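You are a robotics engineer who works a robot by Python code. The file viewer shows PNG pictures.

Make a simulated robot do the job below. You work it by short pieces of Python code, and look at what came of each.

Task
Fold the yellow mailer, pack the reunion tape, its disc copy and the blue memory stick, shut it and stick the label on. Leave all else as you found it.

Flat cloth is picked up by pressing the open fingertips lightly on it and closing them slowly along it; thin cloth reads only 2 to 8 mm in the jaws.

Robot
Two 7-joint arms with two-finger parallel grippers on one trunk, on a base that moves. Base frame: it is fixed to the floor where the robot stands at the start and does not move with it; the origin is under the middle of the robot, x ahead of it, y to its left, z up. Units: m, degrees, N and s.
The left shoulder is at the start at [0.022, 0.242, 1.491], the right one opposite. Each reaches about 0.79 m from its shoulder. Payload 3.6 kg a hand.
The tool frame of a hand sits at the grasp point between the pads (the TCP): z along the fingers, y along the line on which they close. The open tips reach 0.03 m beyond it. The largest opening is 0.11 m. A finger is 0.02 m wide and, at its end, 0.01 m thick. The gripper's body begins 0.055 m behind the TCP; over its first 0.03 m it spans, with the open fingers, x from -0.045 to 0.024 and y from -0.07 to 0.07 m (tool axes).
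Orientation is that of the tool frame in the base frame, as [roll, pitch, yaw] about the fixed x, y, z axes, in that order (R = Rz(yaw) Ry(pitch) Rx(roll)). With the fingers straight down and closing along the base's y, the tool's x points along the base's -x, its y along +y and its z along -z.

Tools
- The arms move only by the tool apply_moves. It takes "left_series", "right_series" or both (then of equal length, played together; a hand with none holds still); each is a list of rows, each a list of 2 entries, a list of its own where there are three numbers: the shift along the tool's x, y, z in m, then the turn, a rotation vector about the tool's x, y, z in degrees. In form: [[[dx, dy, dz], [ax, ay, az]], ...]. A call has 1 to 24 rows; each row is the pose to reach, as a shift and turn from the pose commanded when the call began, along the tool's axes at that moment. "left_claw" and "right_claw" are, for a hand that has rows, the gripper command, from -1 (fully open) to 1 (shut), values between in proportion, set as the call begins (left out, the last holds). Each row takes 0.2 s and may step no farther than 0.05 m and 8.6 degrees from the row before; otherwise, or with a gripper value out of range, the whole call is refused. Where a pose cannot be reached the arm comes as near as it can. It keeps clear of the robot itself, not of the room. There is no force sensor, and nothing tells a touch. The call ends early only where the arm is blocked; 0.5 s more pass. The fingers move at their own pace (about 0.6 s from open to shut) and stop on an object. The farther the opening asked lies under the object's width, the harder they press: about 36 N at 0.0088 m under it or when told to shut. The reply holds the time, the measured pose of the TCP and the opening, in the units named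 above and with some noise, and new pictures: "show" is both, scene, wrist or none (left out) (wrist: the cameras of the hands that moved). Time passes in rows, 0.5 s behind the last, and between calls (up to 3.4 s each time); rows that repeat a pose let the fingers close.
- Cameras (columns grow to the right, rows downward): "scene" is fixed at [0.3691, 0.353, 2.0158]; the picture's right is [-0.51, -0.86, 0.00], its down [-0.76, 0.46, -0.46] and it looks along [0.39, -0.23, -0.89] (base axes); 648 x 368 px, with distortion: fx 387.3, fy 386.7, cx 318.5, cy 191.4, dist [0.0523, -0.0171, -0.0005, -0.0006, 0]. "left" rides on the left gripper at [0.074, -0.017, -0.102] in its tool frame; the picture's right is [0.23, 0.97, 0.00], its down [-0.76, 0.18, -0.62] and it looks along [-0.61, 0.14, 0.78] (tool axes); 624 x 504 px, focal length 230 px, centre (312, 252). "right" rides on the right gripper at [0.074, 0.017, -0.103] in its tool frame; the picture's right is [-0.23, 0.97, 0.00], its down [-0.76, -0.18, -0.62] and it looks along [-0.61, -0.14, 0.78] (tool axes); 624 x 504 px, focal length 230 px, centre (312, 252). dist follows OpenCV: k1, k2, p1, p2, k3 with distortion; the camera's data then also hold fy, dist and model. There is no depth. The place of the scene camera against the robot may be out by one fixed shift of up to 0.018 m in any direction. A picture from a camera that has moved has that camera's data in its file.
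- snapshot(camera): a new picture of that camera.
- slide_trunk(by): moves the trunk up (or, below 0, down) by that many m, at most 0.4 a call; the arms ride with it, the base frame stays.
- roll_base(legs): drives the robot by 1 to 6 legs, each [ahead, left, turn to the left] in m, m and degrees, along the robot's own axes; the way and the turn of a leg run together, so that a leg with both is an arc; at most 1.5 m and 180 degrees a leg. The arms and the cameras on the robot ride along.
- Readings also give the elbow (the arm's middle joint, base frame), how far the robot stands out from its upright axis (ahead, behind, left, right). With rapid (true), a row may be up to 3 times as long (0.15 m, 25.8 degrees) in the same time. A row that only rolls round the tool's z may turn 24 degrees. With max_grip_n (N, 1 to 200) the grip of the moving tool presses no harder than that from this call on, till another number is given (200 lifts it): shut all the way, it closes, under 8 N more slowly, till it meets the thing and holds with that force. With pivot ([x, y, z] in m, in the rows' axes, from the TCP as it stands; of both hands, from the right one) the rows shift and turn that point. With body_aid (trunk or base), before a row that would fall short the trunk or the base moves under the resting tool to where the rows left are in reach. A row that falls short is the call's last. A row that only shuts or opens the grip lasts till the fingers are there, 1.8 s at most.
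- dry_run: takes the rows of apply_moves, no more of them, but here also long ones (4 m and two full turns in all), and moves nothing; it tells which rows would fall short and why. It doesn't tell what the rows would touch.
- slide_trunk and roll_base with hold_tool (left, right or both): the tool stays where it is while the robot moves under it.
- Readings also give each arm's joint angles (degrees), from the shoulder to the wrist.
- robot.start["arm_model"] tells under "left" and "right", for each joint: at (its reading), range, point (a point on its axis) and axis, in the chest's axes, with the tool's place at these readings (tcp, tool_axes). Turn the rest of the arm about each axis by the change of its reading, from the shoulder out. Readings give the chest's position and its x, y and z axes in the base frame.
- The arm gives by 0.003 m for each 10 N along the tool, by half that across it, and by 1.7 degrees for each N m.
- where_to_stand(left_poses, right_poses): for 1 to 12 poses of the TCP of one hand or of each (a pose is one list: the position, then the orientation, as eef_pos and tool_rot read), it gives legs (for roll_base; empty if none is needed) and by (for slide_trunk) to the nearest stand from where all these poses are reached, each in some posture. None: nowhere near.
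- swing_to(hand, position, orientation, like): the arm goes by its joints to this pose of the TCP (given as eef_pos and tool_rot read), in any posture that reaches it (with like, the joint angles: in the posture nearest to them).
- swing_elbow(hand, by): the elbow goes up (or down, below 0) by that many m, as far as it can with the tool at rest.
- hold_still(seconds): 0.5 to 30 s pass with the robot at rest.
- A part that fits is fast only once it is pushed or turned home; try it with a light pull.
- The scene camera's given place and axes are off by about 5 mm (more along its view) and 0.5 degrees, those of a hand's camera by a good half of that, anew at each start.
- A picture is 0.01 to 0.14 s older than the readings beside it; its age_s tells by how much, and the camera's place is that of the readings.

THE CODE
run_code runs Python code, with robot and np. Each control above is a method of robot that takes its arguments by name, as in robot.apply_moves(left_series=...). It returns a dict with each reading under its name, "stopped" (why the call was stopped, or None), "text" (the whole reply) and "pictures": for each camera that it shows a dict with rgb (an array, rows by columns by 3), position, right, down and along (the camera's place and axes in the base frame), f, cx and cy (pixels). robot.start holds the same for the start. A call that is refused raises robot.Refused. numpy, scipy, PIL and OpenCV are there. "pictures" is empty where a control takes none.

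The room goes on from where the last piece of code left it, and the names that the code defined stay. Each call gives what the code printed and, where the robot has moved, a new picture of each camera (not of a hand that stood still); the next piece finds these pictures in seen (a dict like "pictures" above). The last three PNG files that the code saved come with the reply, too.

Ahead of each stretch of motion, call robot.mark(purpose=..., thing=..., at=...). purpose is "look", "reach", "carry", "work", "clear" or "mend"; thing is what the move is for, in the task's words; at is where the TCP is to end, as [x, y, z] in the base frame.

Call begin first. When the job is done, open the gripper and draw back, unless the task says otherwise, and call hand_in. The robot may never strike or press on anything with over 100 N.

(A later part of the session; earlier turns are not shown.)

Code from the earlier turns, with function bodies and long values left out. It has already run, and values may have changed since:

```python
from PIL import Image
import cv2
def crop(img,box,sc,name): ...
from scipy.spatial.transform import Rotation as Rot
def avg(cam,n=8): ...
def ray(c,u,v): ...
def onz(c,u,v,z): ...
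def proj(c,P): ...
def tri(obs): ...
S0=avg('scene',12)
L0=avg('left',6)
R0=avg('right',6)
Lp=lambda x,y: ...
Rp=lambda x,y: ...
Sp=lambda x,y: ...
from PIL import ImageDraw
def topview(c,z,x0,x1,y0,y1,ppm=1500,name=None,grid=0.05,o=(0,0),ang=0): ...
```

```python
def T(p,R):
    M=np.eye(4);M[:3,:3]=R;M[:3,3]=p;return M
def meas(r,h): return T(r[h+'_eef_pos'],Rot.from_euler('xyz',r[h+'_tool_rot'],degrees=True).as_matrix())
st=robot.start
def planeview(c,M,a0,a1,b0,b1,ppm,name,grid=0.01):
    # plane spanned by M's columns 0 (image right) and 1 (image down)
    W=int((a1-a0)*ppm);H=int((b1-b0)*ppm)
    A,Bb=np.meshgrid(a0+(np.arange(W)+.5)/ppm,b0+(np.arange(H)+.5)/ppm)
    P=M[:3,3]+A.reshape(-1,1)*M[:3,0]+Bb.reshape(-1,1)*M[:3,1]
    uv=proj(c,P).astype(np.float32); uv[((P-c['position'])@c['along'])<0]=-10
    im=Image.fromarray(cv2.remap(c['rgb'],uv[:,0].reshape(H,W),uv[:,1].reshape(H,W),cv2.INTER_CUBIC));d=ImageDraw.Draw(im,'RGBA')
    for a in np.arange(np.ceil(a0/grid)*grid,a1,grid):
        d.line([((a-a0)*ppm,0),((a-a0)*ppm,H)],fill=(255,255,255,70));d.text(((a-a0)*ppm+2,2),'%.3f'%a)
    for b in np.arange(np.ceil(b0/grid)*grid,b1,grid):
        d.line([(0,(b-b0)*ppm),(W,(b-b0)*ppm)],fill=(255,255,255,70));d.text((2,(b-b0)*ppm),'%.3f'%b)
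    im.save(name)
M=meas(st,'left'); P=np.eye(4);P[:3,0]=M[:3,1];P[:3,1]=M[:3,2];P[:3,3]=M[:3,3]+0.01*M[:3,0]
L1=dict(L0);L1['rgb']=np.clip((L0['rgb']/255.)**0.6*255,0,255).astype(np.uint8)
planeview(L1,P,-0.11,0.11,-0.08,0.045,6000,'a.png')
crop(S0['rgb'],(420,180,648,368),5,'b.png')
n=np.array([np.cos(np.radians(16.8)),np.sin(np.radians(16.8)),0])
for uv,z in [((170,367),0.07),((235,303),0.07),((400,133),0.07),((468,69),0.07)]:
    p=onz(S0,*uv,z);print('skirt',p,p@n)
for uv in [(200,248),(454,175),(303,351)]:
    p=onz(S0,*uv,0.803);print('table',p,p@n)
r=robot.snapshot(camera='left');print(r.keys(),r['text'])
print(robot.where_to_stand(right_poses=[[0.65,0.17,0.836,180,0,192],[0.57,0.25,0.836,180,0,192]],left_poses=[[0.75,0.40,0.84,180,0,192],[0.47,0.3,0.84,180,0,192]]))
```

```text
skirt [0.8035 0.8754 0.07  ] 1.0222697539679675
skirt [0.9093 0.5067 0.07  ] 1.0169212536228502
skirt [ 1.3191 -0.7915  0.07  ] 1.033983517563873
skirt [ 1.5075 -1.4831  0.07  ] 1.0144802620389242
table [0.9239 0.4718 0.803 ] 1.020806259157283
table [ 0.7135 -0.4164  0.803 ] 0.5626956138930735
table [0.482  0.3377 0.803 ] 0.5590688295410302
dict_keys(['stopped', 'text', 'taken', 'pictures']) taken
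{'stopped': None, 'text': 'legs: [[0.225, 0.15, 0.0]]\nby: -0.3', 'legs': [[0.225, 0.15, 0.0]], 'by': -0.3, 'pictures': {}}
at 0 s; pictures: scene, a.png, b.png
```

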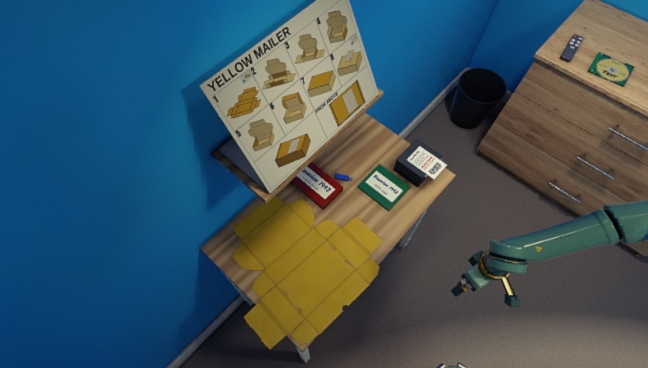

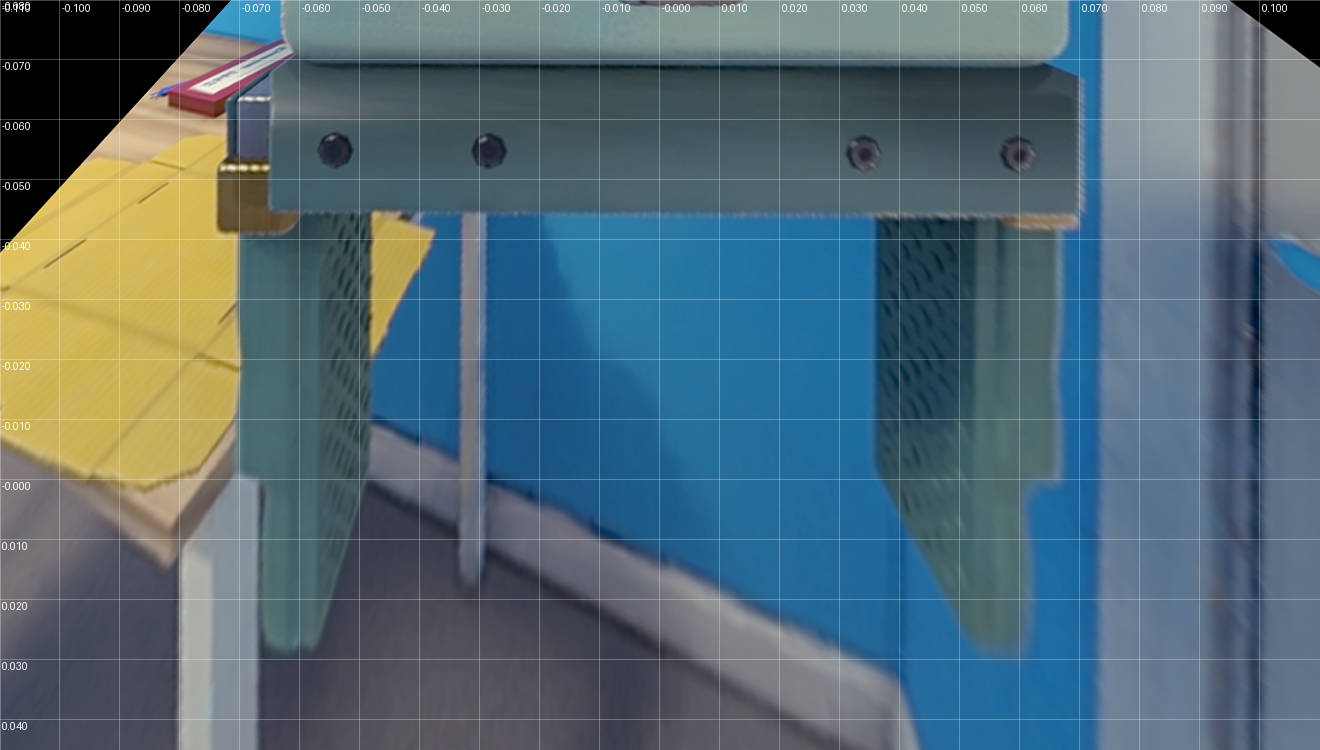

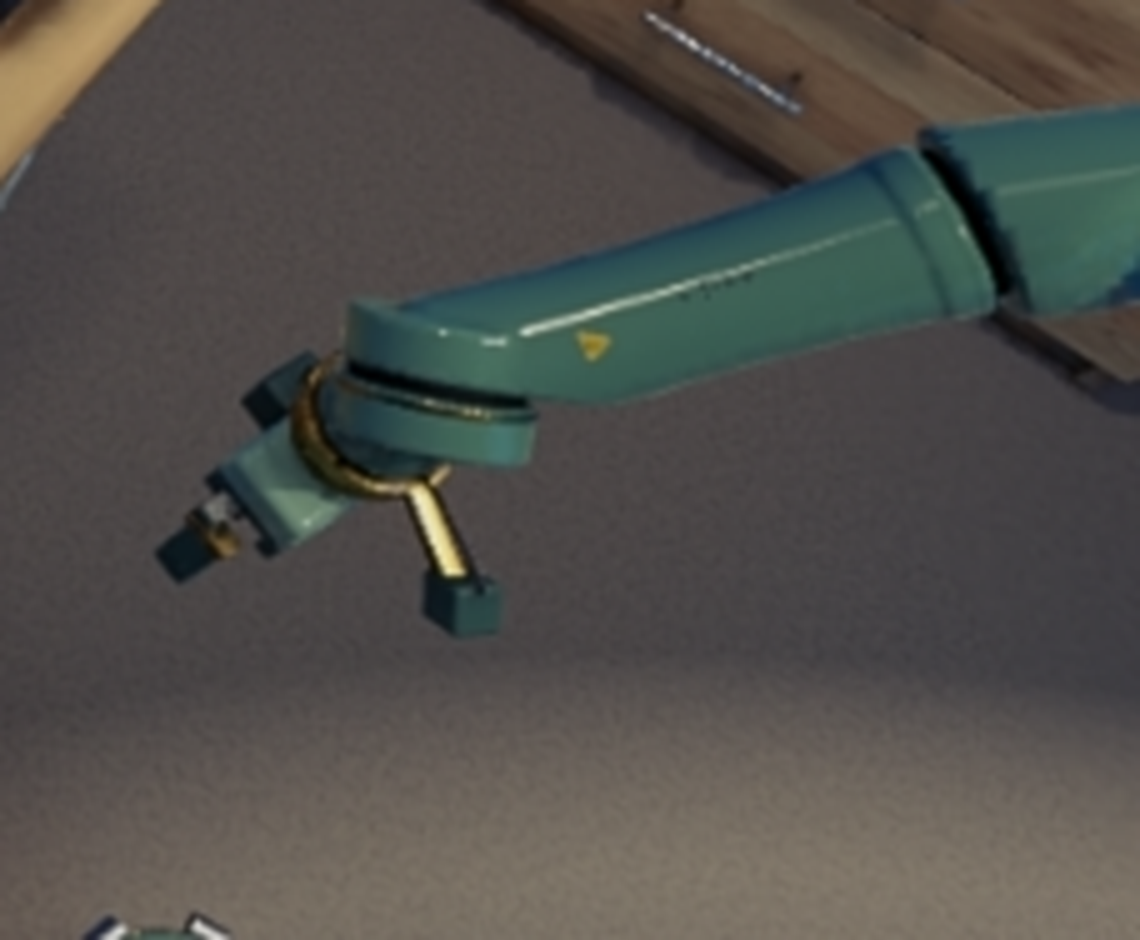

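```python
from scipy.optimize import least_squares
from scipy.spatial.transform import Slerp
AM=st['arm_model']
def Rx(a): return Rot.from_euler('x',a,degrees=True).as_matrix()
def Ry(a): return Rot.from_euler('y',a,degrees=True).as_matrix()
def Rz(a): return Rot.from_euler('z',a,degrees=True).as_matrix()
inv=np.linalg.inv
def fk(h,q,pts=False):
    m=AM[h];M=np.eye(4);P=[]
    for i in range(7):
        a=np.array(m['axis'][i]);a=a/np.linalg.norm(a);p=np.array(m['point'][i])
        P.append(M[:3,:3]@p+M[:3,3])
        R=Rot.from_rotvec(a*np.radians(q[i]-m['at'][i])).as_matrix()
        M=M@T(p-R@p,R)
    E=M@T(m['tcp'],np.array(m['tool_axes']).T)
    return (E,np.array(P)) if pts else E
def ik(h,Mc,q0,w=0.002):
    rg=np.array(AM[h]['range'])
    def f(q):
        E=fk(h,q)
        return np.r_[(E[:3,3]-Mc[:3,3])*10,Rot.from_matrix(Mc[:3,:3].T@E[:3,:3]).as_rotvec()*2,np.radians(q-q0)*w*10]
    s=least_squares(f,np.clip(q0,rg[:,0]+3,rg[:,1]-3),bounds=(rg[:,0]+2,rg[:,1]-2),x_scale=50)
    e=f(s.x);return s.x,np.linalg.norm(e[:3])/10,np.degrees(np.linalg.norm(e[3:6])/2)
def ori(yaw,tilt,roll=0):
    # fingers lean by tilt from straight down towards heading yaw; roll 0: camera behind/below, 180: camera on top
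    return Rz(yaw)@Ry(-tilt)@np.diag([-1.,1,-1])@Rz(roll)
def tipP(F,p,R,off=(0,0,0.03)):
    # pose whose tool point off lies at p (frame F)
    return F@T(np.array(p,float)-R@np.array(off,float),R)
def interp(A,Bm,s):
    R=Slerp([0,1],Rot.from_matrix([A[:3,:3],Bm[:3,:3]]))(s).as_matrix()
    return T(A[:3,3]*(1-s)+Bm[:3,3]*s,R)
def dist(A,Bm): return np.linalg.norm(A[:3,3]-Bm[:3,3]),np.degrees(Rot.from_matrix(A[:3,:3].T@Bm[:3,:3]).magnitude())
def dense(A,way,dp=0.04,da=8):
    out=[]
    for W in way:
        d,a=dist(A,W);n=max(1,int(np.ceil(max(d/dp,a/da)-1e-6)))
        out+=[interp(A,W,(i+1)/n) for i in range(n)];A=W
    return out
def track(h,C,poses,q,verbose=False):
    worst=0;Q=[]
    for P in poses:
        q,e,a=ik(h,inv(C)@P,np.array(q));worst=max(worst,e+a*0.002);Q.append(q)
    return np.array(Q),worst
ZT=0.806
B0=T([0.648,0.195,ZT],Rz(12.2)); B1=B0@T([-0.07,0.08,0],np.eye(3))
Cst=T(st['chest position'],np.array(st['chest axes']).T)
for D,hz in [(0.45,1.27),(0.48,1.25),(0.48,1.2)]:
    p=(B1@[-D,-0.02,0,1])[:3];C=T([p[0],p[1],hz],Rz(12.2))
    print('stand',D,hz,p)
    def start(h): 
        M=inv(Cst)@meas(st,h);M[2,3]+=1.4913-hz;return C@M
    wayR=[tipP(B0,(0,-0.03,0.05),ori(0,15)),tipP(B0,(0,-0.03,0),ori(0,15)),tipP(B1,(0,-0.03,0),ori(0,15))]
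    Q,w=track('right',C,dense(start('right'),wayR,0.08,16),st['right_joint angles']);print('R',w,Q[-3].round(),Q[-1].round())
    for roll in (179,):
        wayL=[tipP(B1,(-0.17,0.12,0.1),ori(-30,30,90)),tipP(B1,(-0.12,0.06,-0.015),ori(-30,50,roll)),tipP(B1,(-0.04,0.06,0.04),ori(-30,50,roll)),tipP(B1,(0,0.3,0.1),ori(-70,55,roll)),tipP(B1,(0.2,0.14,-0.01),ori(-70,55,roll)),tipP(B1,(0.0,0.1,0.12),ori(-70,55,roll)),tipP(B1,(0.0,0.23,-0.01),ori(-90,50,roll))]
        q=st['left_joint angles'];A=start('left')
        for W in wayL:
            Q,w=track('left',C,dense(A,[W],0.08,16),q);q=Q[-1];A=W;print(' L',round(w,4),q.round(),(C@np.r_[fk('left',q,True)[1][3],1])[:3])
```

```text
stand 0.45 1.27 [0.1271 0.1438 0.806 ]
R 1.0986499939694858e-05 [  69.   14. -105.   67. -136.   67. -132.] [  68.    8. -108.   77. -145.   74. -117.]
 L 0.0215 [ -10.   29.  -29.  142.   48. -106.  -42.] [0.0423 0.5167 0.9913]
 L 0.0 [  11.   40.  -71.  112.   -7.  -52. -103.] [0.1133 0.5693 1.0183]
 L 0.0 [  25.   40.  -70.  113.   13.  -56. -110.] [0.1724 0.5821 1.0402]
 L 0.0001 [  84.   62. -131.   78.  -11.   51. -135.] [0.1985 0.6777 1.235 ]
 L 0.062 [  61.   11. -122.   11.   -5.   56. -126.] [0.3462 0.4729 1.1051]
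 L 0.0082 [  86.   48. -128.  100.    2.   13. -117.] [0.2689 0.6428 1.238 ]
 L 0.0001 [  68.   36. -130.   48.  -16.   67. -149.] [0.2914 0.598  1.1526]
stand 0.48 1.25 [0.0977 0.1374 0.806 ]
R 1.638767132984266e-05 [  71.   12. -104.   60. -131.   67. -139.] [  71.    6. -107.   72. -140.   74. -122.]
 L 0.0118 [  -2.   29.  -29.  142.   56. -113.  -37.] [0.0499 0.5185 0.9708]
 L 0.0 [  16.   40.  -71.  113.    0.  -53. -106.] [0.1059 0.5686 1.0051]
 L 0.0 [  30.   39.  -70.  111.   19.  -56. -113.] [0.165  0.578  1.0307]
 L 0.0001 [  92.   56. -141.   73.   -4.   55. -137.] [0.1997 0.6604 1.2332]
 L 0.0762 [  64.   10. -129.   11.    1.   54. -124.] [0.3246 0.4659 1.0972]
 L 0.0221 [  92.   44. -132.   95.    8.   18. -120.] [0.2585 0.6245 1.2401]
 L 0.0001 [  70.   32. -136.   40.  -12.   74. -150.] [0.2819 0.5741 1.1366]
stand 0.48 1.2 [0.0977 0.1374 0.806 ]
R 1.4379810903594616e-05 [  77.   15. -103.   68. -131.   73. -139.] [  77.    9. -106.   79. -139.   79. -123.]
 L 0.0323 [   4.   18.  -22.  142.   78. -141.  -26.] [0.0973 0.4703 0.9026]
 L 0.014 [  15.   41.  -65.  123.   10.  -62. -111.] [0.1013 0.5751 0.9596]
 L 0.0 [  29.   39.  -63.  119.   29.  -66. -116.] [0.163  0.5806 0.9822]
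 L 0.0004 [ 103.   59. -145.   80.   -9.   54. -130.] [0.1819 0.6683 1.2151]
 L 0.0553 [  68.   11. -131.   11.   -0.   60. -122.] [0.3331 0.4718 1.0666]
 L 0.003 [ 103.   45. -137.  101.    7.   18. -114.] [0.2522 0.6276 1.2317]
 L 0.0 [  81.   38. -139.   55.  -12.   68. -145.] [0.2755 0.6022 1.1386]
at 0 s; pictures: none, as the robot has not moved
```

```python
for uv in [(378,165),(383,148),(390,60),(397,5)]: print('floor',onz(L0,*uv,0.0))
tt=np.array([-np.sin(np.radians(16.8)),np.cos(np.radians(16.8)),0])
print('left wall t',onz(L0,385,148,0)@tt,onz(L0,397,5,0)@tt,'table left',np.array([0.482,0.3377,0])@tt)
for uv in [(252,124),(93,137),(266,203)]: print('leg foot',onz(L0,*uv,0))
for uv in [(432,102),(278,189),(451,182),(316,243)]: print('leg foot R',onz(R0,*uv,0))
print('robot base rim',[onz(L0,*uv,0.25) for uv in [(165,3),(250,25),(320,45),(385,55)]])
def arc(th,r,off,v): # back hinge
    t=np.radians(th);return (0.067+r*np.cos(t)+off*np.sin(t),v,r*np.sin(t)-off*np.cos(t))
for rel,D,lat,hz in [(-20,0.44,-0.03,1.24),(-25,0.44,-0.04,1.24),(-25,0.42,-0.04,1.22),(-30,0.45,-0.05,1.24)]:
    Rb=Rz(12.2+rel);p=B1[:3,3]-Rb@[D,lat,0];C=T([p[0],p[1],hz],Rb)
    print('stand',rel,D,lat,hz,p,'t',p@tt,'leg dist',np.linalg.norm(p[:2]-[0.53,0.31]))
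    def start(h): 
        M=inv(Cst)@meas(st,h);M[2,3]+=1.4913-hz;return C@M
    wayR=[tipP(B0,(0,-0.04,0.05),ori(0,15)),tipP(B0,(0,-0.04,0),ori(0,15)),tipP(B1,(0,-0.04,0),ori(0,15))]
    Q,w=track('right',C,dense(start('right'),wayR,0.08,16),st['right_joint angles']);print('R',round(w,4),Q[-3].round(),Q[-1].round())
    wayL=[tipP(B1,(-0.15,0.2,0.12),ori(-50,30,110)),tipP(B1,(-0.12,0.07,-0.015),ori(-40,50,179)),tipP(B1,(-0.04,0.07,0.04),ori(-40,50,179)),tipP(B1,(0,0.3,0.1),ori(-70,55,179)),tipP(B1,arc(0,0.135,0.012,0.135),ori(-65,58,179)),tipP(B1,arc(45,0.125,0.012,0.085),ori(-80,80,179)),tipP(B1,arc(90,0.125,0.012,0.085),ori(-90,80,179)),tipP(B1,arc(115,0.125,0.012,0.085),ori(-90,80,179)),tipP(B1,(0.08,0.15,0.025),ori(-90,50,179)),tipP(B1,(0.0,0.23,-0.01),ori(-90,50,179)),tipP(B1,(0.0,0.08,0.07),ori(-90,0,90))]
    q=st['left_joint angles'];A=start('left')
    for W in wayL:
        Q,w=track('left',C,dense(A,[W],0.08,16),q);q=Q[-1];A=W;el=(C@np.r_[fk('left',q,True)[1][3],1])[:3];print(' L',round(w,4),q.round(),el,round(el@tt,2))
```

```text
floor [0.5618 0.9647 0.    ]
floor [0.4808 0.9558 0.    ]
floor [0.1702 0.847  0.    ]
floor [0.0257 0.8062 0.    ]
left wall t 0.7856811008171227 0.7643844162746095 table left 0.1839734681893438
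leg foot [0.5217 0.3307 0.    ]
leg foot [ 0.7482 -0.3971  0.    ]
leg foot [0.9023 0.4351 0.    ]
leg foot R [0.5275 0.3287 0.    ]
leg foot R [ 0.7387 -0.3967  0.    ]
leg foot R [0.8987 0.4503 0.    ]
leg foot R [ 1.1131 -0.2829  0.    ]
robot base rim [array([0.2205, 0.1201, 0.25  ]), array([0.211 , 0.3546, 0.25  ]), array([0.2066, 0.564 , 0.25  ]), array([0.1831, 0.7654, 0.25  ])]
stand -20 0.44 -0.03 1.24 [0.1308 0.3478 0.806 ] t 0.295181564444244 leg dist 0.40097195913729766
R 0.0 [  72.   20. -104.   67. -125.   62. -161.] [  72.   22. -107.   90. -141.   69. -138.]
 L 0.0813 [   6.   22.  -48.  142.   63. -139.  -29.] [0.2468 0.6722 0.9463] 0.57
 L 0.0308 [ 29.  23. -98. 112.   4. -92. -68.] [0.3372 0.6604 0.9783] 0.53
 L 0.0 [ 40.  29. -92. 118.  16. -88. -75.] [0.382  0.6837 1.0196] 0.54
 L 0.0001 [  62.   86. -109.  126.  -12.   -1. -109.] [0.2637 0.8857 1.2091] 0.77
 L 0.0 [  54.   35.  -93.   61.  -11.   13. -108.] [0.4218 0.709  1.0801] 0.56
 L 0.0 [  47.   35.  -76.   63.  -13.   38. -132.] [0.4066 0.7113 1.0611] 0.56
 L 0.0 [  50.   46.  -82.   86.  -14.   32. -126.] [0.394  0.7601 1.0893] 0.61
 L 0.0 [  43.   49.  -79.   97.  -12.   23. -128.] [0.3705 0.7756 1.0775] 0.64
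 L 0.0 [  75.   45. -120.   88.  -20.   17. -102.] [0.4357 0.7535 1.1645] 0.6
 L 0.0 [  62.   60. -114.  101.  -22.   12. -113.] [0.3687 0.8179 1.1443] 0.68
 L 0.0 [  99.    8. -130.   91.  117.  -61.  -67.] [0.4942 0.5624 1.2695] 0.4
stand -25 0.44 -0.04 1.24 [0.1425 0.3949 0.806 ] t 0.3368551510555258 leg dist 0.39671724661830604
R 0.0 [  72.   19. -103.   64. -122.   61. -170.] [  72.   24. -107.   90. -139.   67. -145.]
 L 0.0837 [  31.   24.  -81.  142.   73. -150.   16.] [0.391  0.6878 0.9884] 0.55
 L 0.0151 [  55.    6. -126.  108.   30. -110.  -28.] [0.4564 0.581  1.0456] 0.42
 L 0.0 [  69.   14. -123.  115.   33. -100.  -35.] [0.5014 0.6157 1.1134] 0.44
 L 0.0 [  91.   84. -145.  134.  -36.  -18.  -75.] [0.3337 0.9152 1.2174] 0.78
 L 0.0002 [  66.   36. -118.   71.  -82.  -16.   -6.] [0.484  0.7312 1.1186] 0.56
 L 0.0 [  70.   35. -123.   73. -101.  -44.   24.] [0.4926 0.7263 1.1348] 0.55
 L 0.0 [  78.   42. -126.   93. -104.  -38.   17.] [0.49   0.7592 1.1706] 0.59
 L 0.0 [  73.   44. -123.  103.  -94.  -34.   -2.] [0.4788 0.7714 1.1535] 0.6
 L 0.0 [  88.   38. -143.   95. -102.  -16.   10.] [0.5045 0.7414 1.207 ] 0.56
 L 0.0001 [  79.   51. -143.  108.  -80.  -19.  -27.] [0.4626 0.8079 1.1781] 0.64
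 L 0.0001 [ 102.    3. -134.   91.  120.  -56.  -63.] [0.5169 0.5545 1.2843] 0.38
stand -25 0.42 -0.04 1.22 [0.162  0.3905 0.806 ] t 0.32697631372384117 leg dist 0.3767178806009993
R 0.0 [  75.   23. -104.   74. -125.   63. -164.] [  74.   26. -107.   97. -141.   71. -141.]
 L 0.101 [  53.   16.  -98.  142.  102. -162.   54.] [0.4848 0.6218 1.0316] 0.46
 L 0.036 [  67.   -5. -137.  113.   47. -118.   -7.] [0.4924 0.5148 1.0778] 0.35
 L 0.0 [  83.    3. -136.  121.   44. -104.  -15.] [0.5338 0.5515 1.1594] 0.37
 L 0.0001 [  87.   91. -138.  139.  -19.  -15.  -98.] [0.3141 0.9239 1.1979] 0.79
 L 0.0001 [ 56.  44. -98.  81. -39.  -6. -67.] [0.474  0.7667 1.0796] 0.6
 L 0.0001 [  31.   39.  -55.   82.  -40.   24. -106.] [0.4181 0.7625 1.0089] 0.61
 L 0.0 [ 34.  48. -63. 101. -42.  20. -98.] [0.4174 0.8013 1.04  ] 0.65
 L 0.0 [ 30.  50. -66. 110. -42.  10. -96.] [0.4018 0.811  1.0348] 0.66
 L 0.0001 [  80.   49. -125.  102.  -35.    2.  -77.] [0.4935 0.7887 1.1634] 0.61
 L 0.0 [  65.   63. -122.  114.  -43.   -5.  -81.] [0.4319 0.8509 1.1384] 0.69
 L 0.0 [ 101.    8. -127.   97.  115.  -63.  -55.] [0.5411 0.5727 1.2633] 0.39
stand -30 0.45 -0.05 1.24 [0.1495 0.4436 0.806 ] t 0.38142743627887304 leg dist 0.4032617868273811
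R 0.0076 [  85.   12. -132.   60.  -90.   42. -170.] [  91.   14. -136.   87. -114.   40. -136.]
 L 0.0741 [  43.   18.  -93.  142.   83. -156.   41.] [0.4622 0.6718 1.0174] 0.51
 L 0.0001 [  61.   -5. -131.  102.   43. -113.  -16.] [0.4754 0.5435 1.072 ] 0.38
 L 0.0 [  75.    5. -128.  111.   44. -103.  -22.] [0.5252 0.5793 1.1395] 0.4
 L 0.0001 [  86.   78. -145.  139.  -29.  -36.  -71.] [0.4075 0.932  1.2105] 0.77
 L 0.0001 [  63.   38. -113.   76.  -50.  -18.  -37.] [0.512  0.7606 1.1115] 0.58
 L 0.0001 [  68.   37. -120.   78.  -91.  -40.   11.] [0.5223 0.7536 1.1298] 0.57
 L 0.0 [  74.   43. -122.   97.  -92.  -34.    2.] [0.5227 0.7811 1.1598] 0.6
 L 0.0 [  71.   43. -121.  105.  -77.  -35.  -18.] [0.5171 0.7832 1.1449] 0.6
 L 0.0 [  85.   39. -138.   99.  -66.  -13.  -27.] [0.5365 0.7654 1.1969] 0.58
 L 0.0 [  79.   48. -145.  112.  -53.  -28.  -45.] [0.5118 0.8121 1.1734] 0.63
 L 0.0 [  99.    3. -131.   88.  120.  -59.  -57.] [0.5366 0.5659 1.2724] 0.39
at 0 s; pictures: none, as the robot has not moved
```

```python
for rel,D,lat,hz in [(-8,0.42,0.0,1.26),(-12,0.42,-0.02,1.26),(-12,0.43,-0.04,1.24)]:
    Rb=Rz(12.2+rel);p=B1[:3,3]-Rb@[D,lat,0];C=T([p[0],p[1],hz],Rb)
    print('stand',rel,D,lat,hz,p,'t',p@tt,'leg dist',np.linalg.norm(p[:2]-[0.525,0.33]))
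    def start(h): 
        M=inv(Cst)@meas(st,h);M[2,3]+=1.4913-hz;return C@M
    wayR=[tipP(B0,(0,-0.04,0.05),ori(0,15)),tipP(B0,(0,-0.04,0),ori(0,15)),tipP(B1,(0,-0.04,0),ori(0,15))]
    Q,w=track('right',C,dense(start('right'),wayR,0.08,16),st['right_joint angles']);print('R',round(w,4),Q[-3].round(),Q[-1].round())
    wayL=[tipP(B1,(-0.14,0.14,0.06),ori(-50,35,120)),tipP(B1,(-0.12,0.07,-0.015),ori(-45,45,179)),tipP(B1,(-0.04,0.07,0.04),ori(-45,45,179)),tipP(B1,(0.02,0.2,0.08),ori(-50,50,179)),tipP(B1,arc(0,0.135,0.012,0.135),ori(-50,52,179)),tipP(B1,arc(45,0.125,0.012,0.085),ori(-75,75,179)),tipP(B1,arc(90,0.125,0.012,0.085),ori(-90,80,179)),tipP(B1,arc(115,0.125,0.012,0.085),ori(-90,80,179)),tipP(B1,(0.08,0.15,0.025),ori(-90,50,179)),tipP(B1,(0.0,0.23,-0.01),ori(-90,50,179)),tipP(B1,(0.0,0.08,0.07),ori(-90,0,90))]
    q=st['left_joint angles'];A=start('left')
    for W in wayL:
        Q,w=track('left',C,dense(A,[W],0.08,16),q);q=Q[-1];A=W;el=(C@np.r_[fk('left',q,True)[1][3],1])[:3];print(' L',round(w,4),q.round(),el,round(el@tt,2))
```

```text
stand -8 0.42 0.0 1.26 [0.1438 0.2276 0.806 ] t 0.17636109396480326 leg dist 0.3947008439774885
R 0.0 [  70.   21. -106.   76. -136.   65. -137.] [  70.   16. -109.   90. -148.   74. -120.]
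 L 0.0253 [-21.  29. -26. 140.  41. -86. -97.] [0.0616 0.602  0.9887] 0.56
 L 0.0 [  -7.   31.  -52.  118.    8.  -55. -137.] [0.1206 0.6103 0.9812] 0.55
 L 0.0 [   7.   32.  -49.  119.   28.  -65. -139.] [0.1878 0.6204 0.9886] 0.54
 L 0.0 [  14.   61.  -47.  118.   51.  -34. -160.] [0.187  0.7355 1.099 ] 0.65
 L 0.0002 [  68.   25. -126.   54.   50.   15. -144.] [0.4026 0.6004 1.1373] 0.46
 L 0.0 [  70.   26. -128.   50.   29.   57. -154.] [0.4047 0.6037 1.1454] 0.46
 L 0.0 [  77.   34. -130.   68.   19.   64. -160.] [0.3935 0.6444 1.1809] 0.5
 L 0.0 [  76.   40. -129.   83.   22.   55. -165.] [0.3724 0.6715 1.182 ] 0.54
 L 0.0 [  83.   31. -145.   69.   13.   44. -143.] [0.4065 0.6341 1.2039] 0.49
 L 0.0 [  79.   46. -144.   80.   11.   40. -155.] [0.3512 0.6966 1.1927] 0.57
 L 0.0 [ 101.    9. -137.   94.  115.  -52.  -83.] [0.4523 0.5233 1.2964] 0.37
stand -12 0.42 -0.02 1.26 [0.1426 0.2769 0.806 ] t 0.22389649837764697 leg dist 0.3860568274253244
R 0.0 [  71.   23. -106.   75. -133.   63. -144.] [  70.   20. -109.   91. -148.   72. -125.]
 L 0.0364 [-14.  31. -41. 139.  31. -88. -80.] [0.1174 0.6619 0.9851] 0.6
 L 0.0 [   4.   30.  -67.  116.    1.  -64. -115.] [0.1922 0.6525 0.9786] 0.57
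 L 0.0 [  16.   32.  -63.  119.   21.  -70. -120.] [0.2509 0.6626 0.9968] 0.56
 L 0.0 [  21.   62.  -60.  122.   30.  -38. -133.] [0.2361 0.7812 1.1066] 0.68
 L 0.0001 [  59.   31. -104.   62.   49.   -0. -150.] [0.4002 0.6548 1.1101] 0.51
 L 0.0 [  66.   31. -116.   60.   27.   43. -153.] [0.4136 0.6573 1.1367] 0.51
 L 0.0 [  72.   38. -119.   76.   17.   52. -156.] [0.4036 0.6934 1.1659] 0.55
 L 0.0 [  68.   44. -117.   89.   21.   43. -162.] [0.3815 0.717  1.1587] 0.58
 L 0.0 [  83.   34. -141.   77.   16.   33. -141.] [0.4258 0.677  1.2042] 0.52
 L 0.0 [  76.   49. -138.   88.   14.   29. -153.] [0.3665 0.7436 1.1865] 0.61
 L 0.0 [  93.   12. -125.   93.  109.  -65.  -71.] [0.4714 0.5635 1.2596] 0.4
stand -12 0.43 -0.04 1.24 [0.1325 0.2969 0.806 ] t 0.2459198335409994 leg dist 0.3938555034219642
R 0.0 [  73.   26. -105.   76. -131.   64. -147.] [  72.   23. -108.   94. -146.   73. -128.]
 L 0.0442 [ -6.  29. -46. 140.  34. -96. -72.] [0.1422 0.6707 0.9563] 0.6
 L 0.0 [  12.   29.  -74.  117.    6.  -72. -108.] [0.2195 0.6634 0.9611] 0.57
 L 0.0 [  24.   30.  -68.  119.   24.  -75. -113.] [0.2751 0.6727 0.9856] 0.56
 L 0.0 [  29.   60.  -65.  124.   32.  -43. -129.] [0.2483 0.7955 1.0895] 0.69
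 L 0.0001 [  61.   30. -101.   63.   53.   -5. -152.] [0.3963 0.6694 1.0953] 0.53
 L 0.0 [  70.   29. -117.   62.   31.   40. -153.] [0.4138 0.6696 1.1305] 0.52
 L 0.0 [  76.   36. -121.   77.   22.   49. -155.] [0.4048 0.7041 1.1599] 0.56
 L 0.0 [  72.   42. -118.   90.   26.   40. -161.] [0.3839 0.7284 1.1507] 0.59
 L 0.0 [  87.   31. -143.   78.   20.   32. -140.] [0.4265 0.6833 1.2021] 0.53
 L 0.0 [  81.   47. -141.   92.   18.   26. -152.] [0.369  0.7563 1.1824] 0.62
 L 0.0 [  96.    9. -126.   90.  115.  -65.  -73.] [0.4632 0.5634 1.2557] 0.41
at 0 s; pictures: none, as the robot has not moved
```

```python
# ---- blank model (flat coordinates u,v; top face w=0)
def mir(p): return [(u,-v) for u,v in p]
def rect(u0,u1,v0,v1): return [(u0,v0),(u1,v0),(u1,v1),(u0,v1)]
earB=[(0.070,0.107),(0.127,0.107),(0.125,0.148),(0.111,0.170),(0.070,0.170)]
earF=[(-u,v) for u,v in earB]
wing=[(0.133,0.099),(0.254,0.099),(0.235,0.152),(0.19,0.152),(0.172,0.145),(0.15,0.127),(0.135,0.108)]
PAN={'base':(None,None,None,rect(-.067,.067,-.11,.11)),
'F':('base',(-.067,0),(0,1,0),rect(-.130,-.067,-.107,.107)),
'K':('base',(.067,0),(0,-1,0),rect(.067,.130,-.107,.107)),
'lid':('K',(.130,0),(0,-1,0),rect(.130,.262,-.099,.099)),
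'tuck':('lid',(.262,0),(0,-1,0),[(.262,-.095),(.300,-.094),(.313,-.086),(.318,-.075),(.318,.075),(.313,.086),(.300,.094),(.262,.095)])}
for s_,sg in (('L',1),('R',-1)):
    m=(lambda p:p) if sg>0 else mir
    PAN['eF'+s_]=('F',(0,sg*.107),(sg,0,0),m(earF));PAN['eK'+s_]=('K',(0,sg*.107),(sg,0,0),m(earB))
    PAN['w'+s_]=('lid',(0,sg*.099),(sg,0,0),m(wing))
    PAN['o'+s_]=('base',(0,sg*.11),(sg,0,0),m(rect(-.067,.067,.11,.173)))
    PAN['s'+s_]=('o'+s_,(0,sg*.173),(sg,0,0),m(rect(-.064,.064,.173,.182)))
    PAN['i'+s_]=('s'+s_,(0,sg*.182),(sg,0,0),m(rect(-.062,.062,.182,.242)))
def pframe(n,A):
    par,hp,ax,_=PAN[n]
    if par is None: return np.eye(4)
    R=Rot.from_rotvec(np.array(ax)*np.radians(A.get(n,0))).as_matrix();p=np.array([hp[0],hp[1],-0.0015])
    return pframe(par,A)@T(p-R@p,R)
def xf(M,P): return np.atleast_2d(P)@M[:3,:3].T+M[:3,3]
def ppoly(n,A,F): return xf(F@pframe(n,A),np.array([(u,v,0.) for u,v in PAN[n][3]]))
SAMP={}
for n_,(a,b,c,poly) in PAN.items():
    P=np.array(poly);pts=[]
    for i in range(len(P)):
        k=max(2,int(np.linalg.norm(P[i]-P[i-1])/0.003));pts+=list(np.linspace(P[i-1],P[i],k))
    for u in np.arange(P[:,0].min(),P[:,0].max(),0.006):
        for v in np.arange(P[:,1].min(),P[:,1].max(),0.006):
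            if cv2.pointPolygonTest(P.astype(np.float32),(float(u),float(v)),False)>0: pts.append(np.array([u,v]))
    SAMP[n_]=np.c_[np.array(pts),np.full(len(pts),-0.0015)]
def gboxes(h,g):
    s=-1 if h=='left' else 1;G={}
    for k,sg in (('+',1),('-',-1)):
        yy=lambda a,b:sorted((sg*(g/2+a),sg*(g/2+b)))
        G['tip'+k]=((-.01,.01),yy(0,.01),(0,.03));G['fin'+k]=((-.01,.01),yy(0,.015),(-.055,0));G['sl'+k]=((-.014,.014),yy(.002,.017),(-.062,-.044))
    G['body']=((-.045,.024),(-.07,.07),(-.085,-.055));G['body2']=((-.045,.03),(-.06,.06),(-.135,-.085));G['wrist']=((-.045,.045),(-.045,.045),(-.235,-.135))
    G['cam']=((.062,.104),(s*.019-.02,s*.019+.02),(-.135,-.092));G['stalk']=((.03,.07),(s*.015-.008,s*.015+.008),(-.15,-.115))
    return {k:np.array(v) for k,v in G.items()}
def sdf(P,b):
    c=b.mean(1);hh=(b[:,1]-b[:,0])/2;d=np.abs(P-c)-hh
    return np.linalg.norm(np.maximum(d,0),axis=1)+np.minimum(d.max(1),0)
def gpts(h,g):
    out={}
    for k,b in gboxes(h,g).items():
        ax=[np.linspace(b[i,0],b[i,1],max(2,int((b[i,1]-b[i,0])/0.012)+1)) for i in range(3)]
        out[k]=np.stack(np.meshgrid(*ax),-1).reshape(-1,3)
    return out
TF=T([0.482,0.3377,0.803],Rz(16.8))   # table frame: origin at the front left corner
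OBST={'table':np.array([(0,0.46),(-0.79,0),(-0.03,0)]),'shelf':np.array([(0.262,0.48),(-0.65,-0.16),(0.32,0.75)]),'door':np.array([(-1,0.5),(0.52,0.7),(-0.8,1.2)]),'wall':np.array([(0.465,0.6),(-2,1),(-0.8,1.2)])}
def clear(h,M,g,A,F,lim=0.008,other=None):
    res=[];Mi=inv(M);G=gboxes(h,g)
    for n in PAN:
        P=xf(Mi@F@pframe(n,A),SAMP[n])
        d,k=min((sdf(P,b).min()-0.0015,k) for k,b in G.items())
        d2,k2=min((sdf(P,b).min()-0.0015,k) for k,b in G.items() if k[:3] not in('tip','fin'))
        if d<lim: res.append('%s/%s %.0f'%(n,k,d*1000))
        if d2<lim and k2!=k: res.append('%s/%s %.0f'%(n,k2,d2*1000))
    GP=gpts(h,g)
    for n,b in OBST.items():
        d,k=min((sdf(xf(inv(TF)@M,p),b).min(),k) for k,p in GP.items())
        if d<(lim if n=='table' else 0.03): res.append('%s/%s %.0f'%(n,k,d*1000))
    if other is not None:
        G2=gboxes(other[0],other[2]);X=inv(other[1])@M
        d,k,k2=min((sdf(xf(X,p),b).min(),k,k2) for k,p in GP.items() for k2,b in G2.items())
        if d<0.035: res.append('HAND %s/%s %.0f'%(k,k2,d*1000))
    return res
def overlay(c,A,F,name,sc=2,box=None,names=None,gam=1.0,hands=()):
    rgb=np.clip((c['rgb']/255.)**gam*255,0,255).astype(np.uint8)
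    im=Image.fromarray(rgb);box=box or (0,0,im.width,im.height);im=im.crop(box);im=im.resize((int(im.width*sc),int(im.height*sc)),Image.LANCZOS);d=ImageDraw.Draw(im,'RGBA')
    def seg(a,b,col):
        P=np.linspace(a,b,12);ok=((P-c['position'])@c['along'])>0.01
        if ok.sum()>1: d.line([tuple(x) for x in (proj(c,P[ok])+.5-box[:2])*sc],fill=col,width=1)
    for n in (PAN if names is None else names):
        P=ppoly(n,A,F)
        for i in range(len(P)): seg(P[i-1],P[i],(255,0,0,200))
    im.save(name)
# ---- motion helpers
CMD={h:meas(st,h) for h in('left','right')};LAST=st
def sync(r,hs=('left','right')):
    global LAST;LAST=r
    for h in hs: CMD[h]=meas(r,h)
def rows(h,P):
    out=[]
    for M in P:
        D=inv(CMD[h])@M;out.append([[float(x) for x in D[:3,3]],[float(x) for x in np.degrees(Rot.from_matrix(D[:3,:3]).as_rotvec())]])
    return out
def resample(P,A,n):
    P=[A]+list(P);out=[]
    for s in np.arange(1,n+1)*(len(P)-1)/n:
        i=min(int(s),len(P)-2);out.append(interp(P[i],P[i+1],min(1,s-i)))
    return out
def claw(g): return float(np.clip(1-2*g/0.11,-1,1))
def tipof(M): return M[:3,3]+0.03*M[:3,2]
def report(r,F=None):
    F=BOX if F is None else F
    for h in('left','right'):
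        M=meas(r,h);e=F[:3,:3].T@(tipof(M)-tipof(CMD[h]))*1000
        print(h,'tip',xf(inv(F),tipof(M))[0],'err mm',e.round(1),'deg %.1f'%dist(M,CMD[h])[1],'w',r[h+'_width'],'q',np.round(r[h+'_joint angles']),'elb t %.2f z %.2f'%(np.array(r[h+'_elbow'])@tt,r[h+'_elbow'][2]))
    print('t',r['t'],'stopped',r['stopped'])
def go(L=None,R=None,gl=None,gr=None,dp=0.04,da=8,show=None,quiet=False,**kw):
    global LAST
    P={h:dense(CMD[h],w,dp,da) for h,w in(('left',L),('right',R)) if w is not None}
    n=max(len(p) for p in P.values())
    P={h:(p if len(p)==n else resample(p,CMD[h],n)) for h,p in P.items()}
    nc=int(np.ceil(n/24));k=int(np.ceil(n/nc))
    for i in range(0,n,k):
        a=dict(kw)
        for h,p in P.items():
            a[h+'_series']=rows(h,p[i:i+k]);g=gl if h=='left' else gr
            if g is not None: a[h+'_claw']=claw(g)
        if show and i+k>=n: a['show']=show
        r=robot.apply_moves(**a);LAST=r
        for h,p in P.items(): CMD[h]=p[i:i+k][-1]
        if r['stopped']:
            print('STOPPED',r['text']);report(r);raise RuntimeError('stopped')
    if not quiet: report(r)
    return r
def dry(L=None,R=None,dp=0.08,da=16):
    a={}
    P={h:dense(CMD[h],w,dp,da) for h,w in(('left',L),('right',R)) if w is not None}
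    n=min(24,max(len(p) for p in P.values()))
    for h,p in P.items(): a[h+'_series']=rows(h,p if len(p)==n else resample(p,CMD[h],n))
    print(n,'rows:',robot.dry_run(**a)['text'])
def mark(p,thing,M): robot.mark(purpose=p,thing=thing,at=[float(x) for x in M[:3,3]])
BOX=B0
Rb=Rz(2.2);pS=B1[:3,3]-Rb@[0.42,-0.01,0];Sf=T([pS[0],pS[1],0],Rb);S_0=T([-0.0013,0.002,0],Rz(0.2))
print(pS)
hovL=tipP(B1,(-0.10,0.12,0.20),ori(-45,35,130));hovR=tipP(B0,(-0.02,-0.04,0.17),ori(0,15))
preL=S_0@inv(Sf)@hovL;preR=S_0@inv(Sf)@hovR
print(preL[:3,3],preR[:3,3])
dry(L=[preL],R=[preR])
overlay(S0,{},B0,'a.png',5,(190,150,420,368))
```

```text
[0.1426 0.2523 0.806 ]
[0.2849 0.1037 1.0306] [ 0.4816 -0.1172  1.005 ]
11 rows: every row is in reach
at 0 s; pictures: scene, a.png
```

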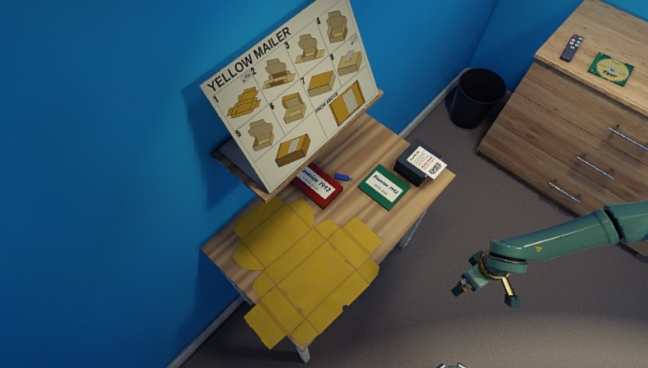

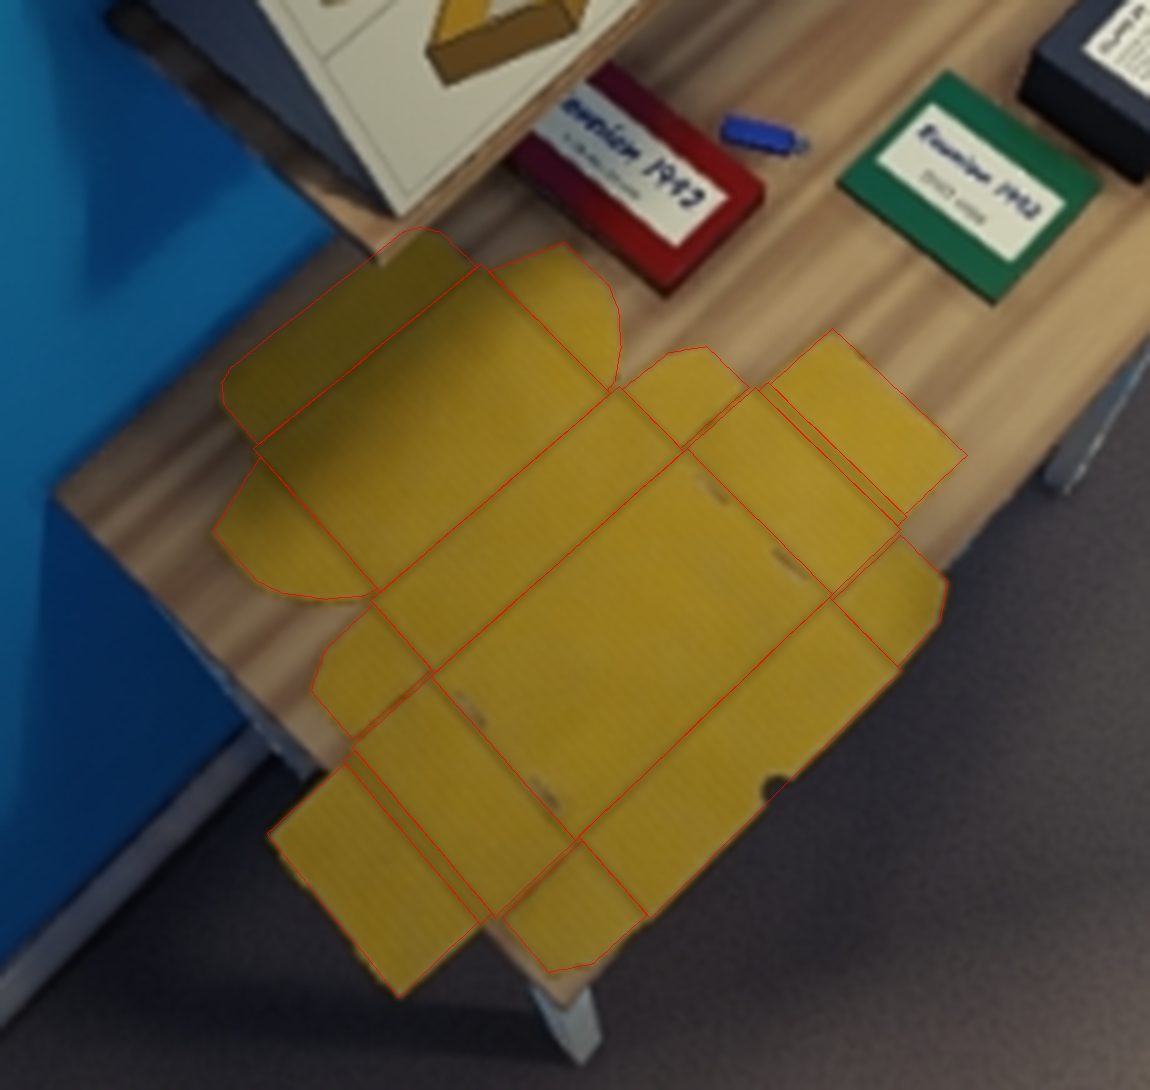

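```python
hovL=tipP(B1,(-0.11,0.15,0.10),ori(-45,40,135));hovR=tipP(B0,(-0.02,-0.04,0.13),ori(0,15))
preL=S_0@inv(Sf)@hovL;preR=S_0@inv(Sf)@hovR
dry(L=[preL],R=[preR])
print(clear('left',hovL,0,{},B0,other=('right',hovR,0.08)))
mark('reach','yellow mailer',hovR)
r=go(L=[preL],R=[preR],gl=0.0,gr=0.07,dp=0.048,da=8.4)
d=inv(S_0)@Sf
r=robot.roll_base(legs=[[float(d[0,3]),float(d[1,3]),2.0]]);print(r['text']);sync(r)
```

```text
11 rows: every row is in reach
[]
left tip [-0.373   0.0027  0.0996] err mm [-1.6 -2.6 -0.4] deg 0.3 w 0.0 q [ -9.  32. -49.  96.   2. -33. -98.] elb t 0.37 z 1.21
right tip [-0.2213 -0.27    0.1301] err mm [-0.4  0.2  0.1] deg 0.1 w 0.0699 q [  59.   16. -108.   61. -136.   52. -138.] elb t -0.37 z 1.32
t 4.7 stopped None
t: 6.9
left_eef_pos: [0.3967, 0.3872, 0.9293]
left_tool_rot: [149.1, -27.2, 20.1]
left_width: 0.0
left_joint angles: [-9.2, 31.6, -48.8, 96.4, 2.2, -33.0, -97.7]
left_elbow: [0.1173, 0.6355, 1.2166]
right_eef_pos: [0.6215, 0.1489, 0.9657]
right_tool_rot: [180.0, 14.9, -167.6]
right_width: 0.0699
right_joint angles: [59.3, 15.7, -107.8, 61.1, -136.5, 52.2, -138.0]
right_elbow: [0.4279, -0.0386, 1.3238]
trunk travel left (down, up): [-0.605, 0.158]
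robot x, y, heading: [0.1375, 0.2526, 2.3]
stands out: [0.511, 0.306, 0.463, 0.377]
chest position: [0.1376, 0.2473, 1.4907]
chest axes: [[0.9992, 0.0391, -0.0062], [-0.0391, 0.9992, 0.0013], [0.0063, -0.0011, 1.0]]
at 7 s; pictures: scene, right, left
```

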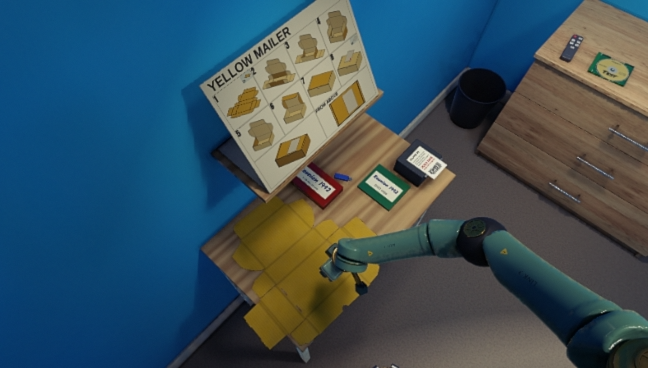

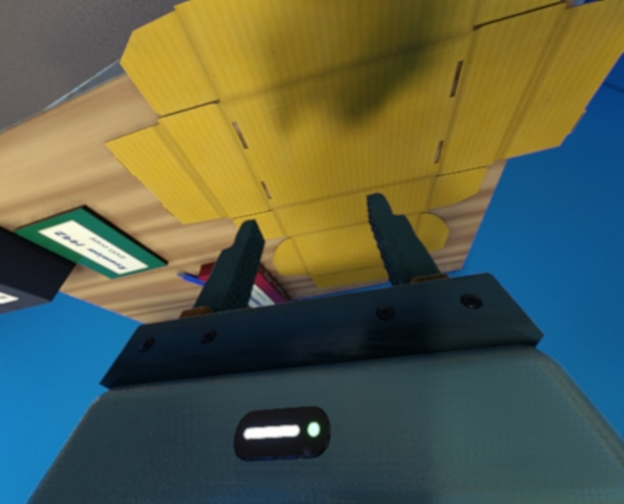

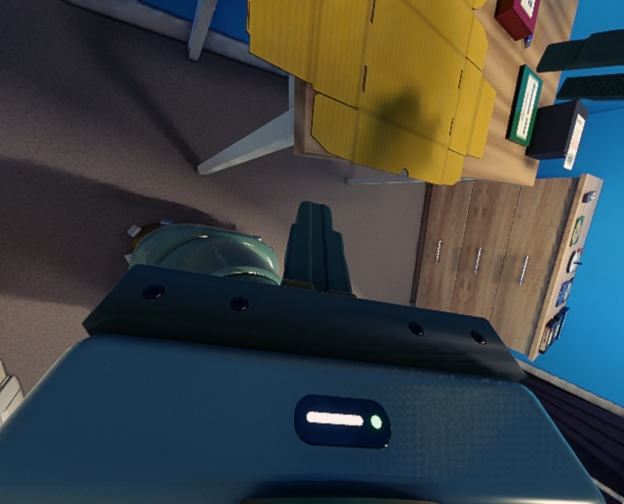

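```python
R1=avg('right',4);L1=avg('left',4)
mark('reach','yellow mailer',tipP(B0,(0,-0.04,0),ori(0,15)))
r=robot.slide_trunk(by=-0.23,hold_tool='both');print(r['text']);sync(r)
R2=avg('right',4);L2=avg('left',4)
topview(R2,0.806,-0.15,0.2,-0.27,0.27,2800,'a.png',grid=0.02,o=(0.648,0.195),ang=12.2)
topview(L2,0.806,-0.15,0.2,-0.27,0.27,2800,'b.png',grid=0.02,o=(0.648,0.195),ang=12.2)
```

```text
t: 10.3
left_eef_pos: [0.3974, 0.3878, 0.9292]
left_tool_rot: [149.1, -27.2, 20.1]
left_width: 0.0
left_joint angles: [-11.3, 42.4, -41.9, 139.5, 21.8, -71.5, -89.5]
left_elbow: [0.1186, 0.6858, 1.061]
left hand out of reach, approached as far as the arm can: row 1
right_eef_pos: [0.6214, 0.1487, 0.9677]
right_tool_rot: [-179.9, 14.9, -167.6]
right_width: 0.0699
right_joint angles: [85.0, 29.9, -107.1, 98.8, -137.0, 75.3, -133.5]
right_elbow: [0.4738, -0.1116, 1.2537]
trunk travel left (down, up): [-0.417, 0.346]
robot x, y, heading: [0.1374, 0.2523, 2.3]
stands out: [0.512, 0.306, 0.513, 0.443]
chest position: [0.1587, 0.2486, 1.3044]
chest axes: [[0.9973, 0.039, -0.0628], [-0.0391, 0.9992, 0.0], [0.0628, 0.0025, 0.998]]
at 10 s; pictures: scene, a.png, b.png
```

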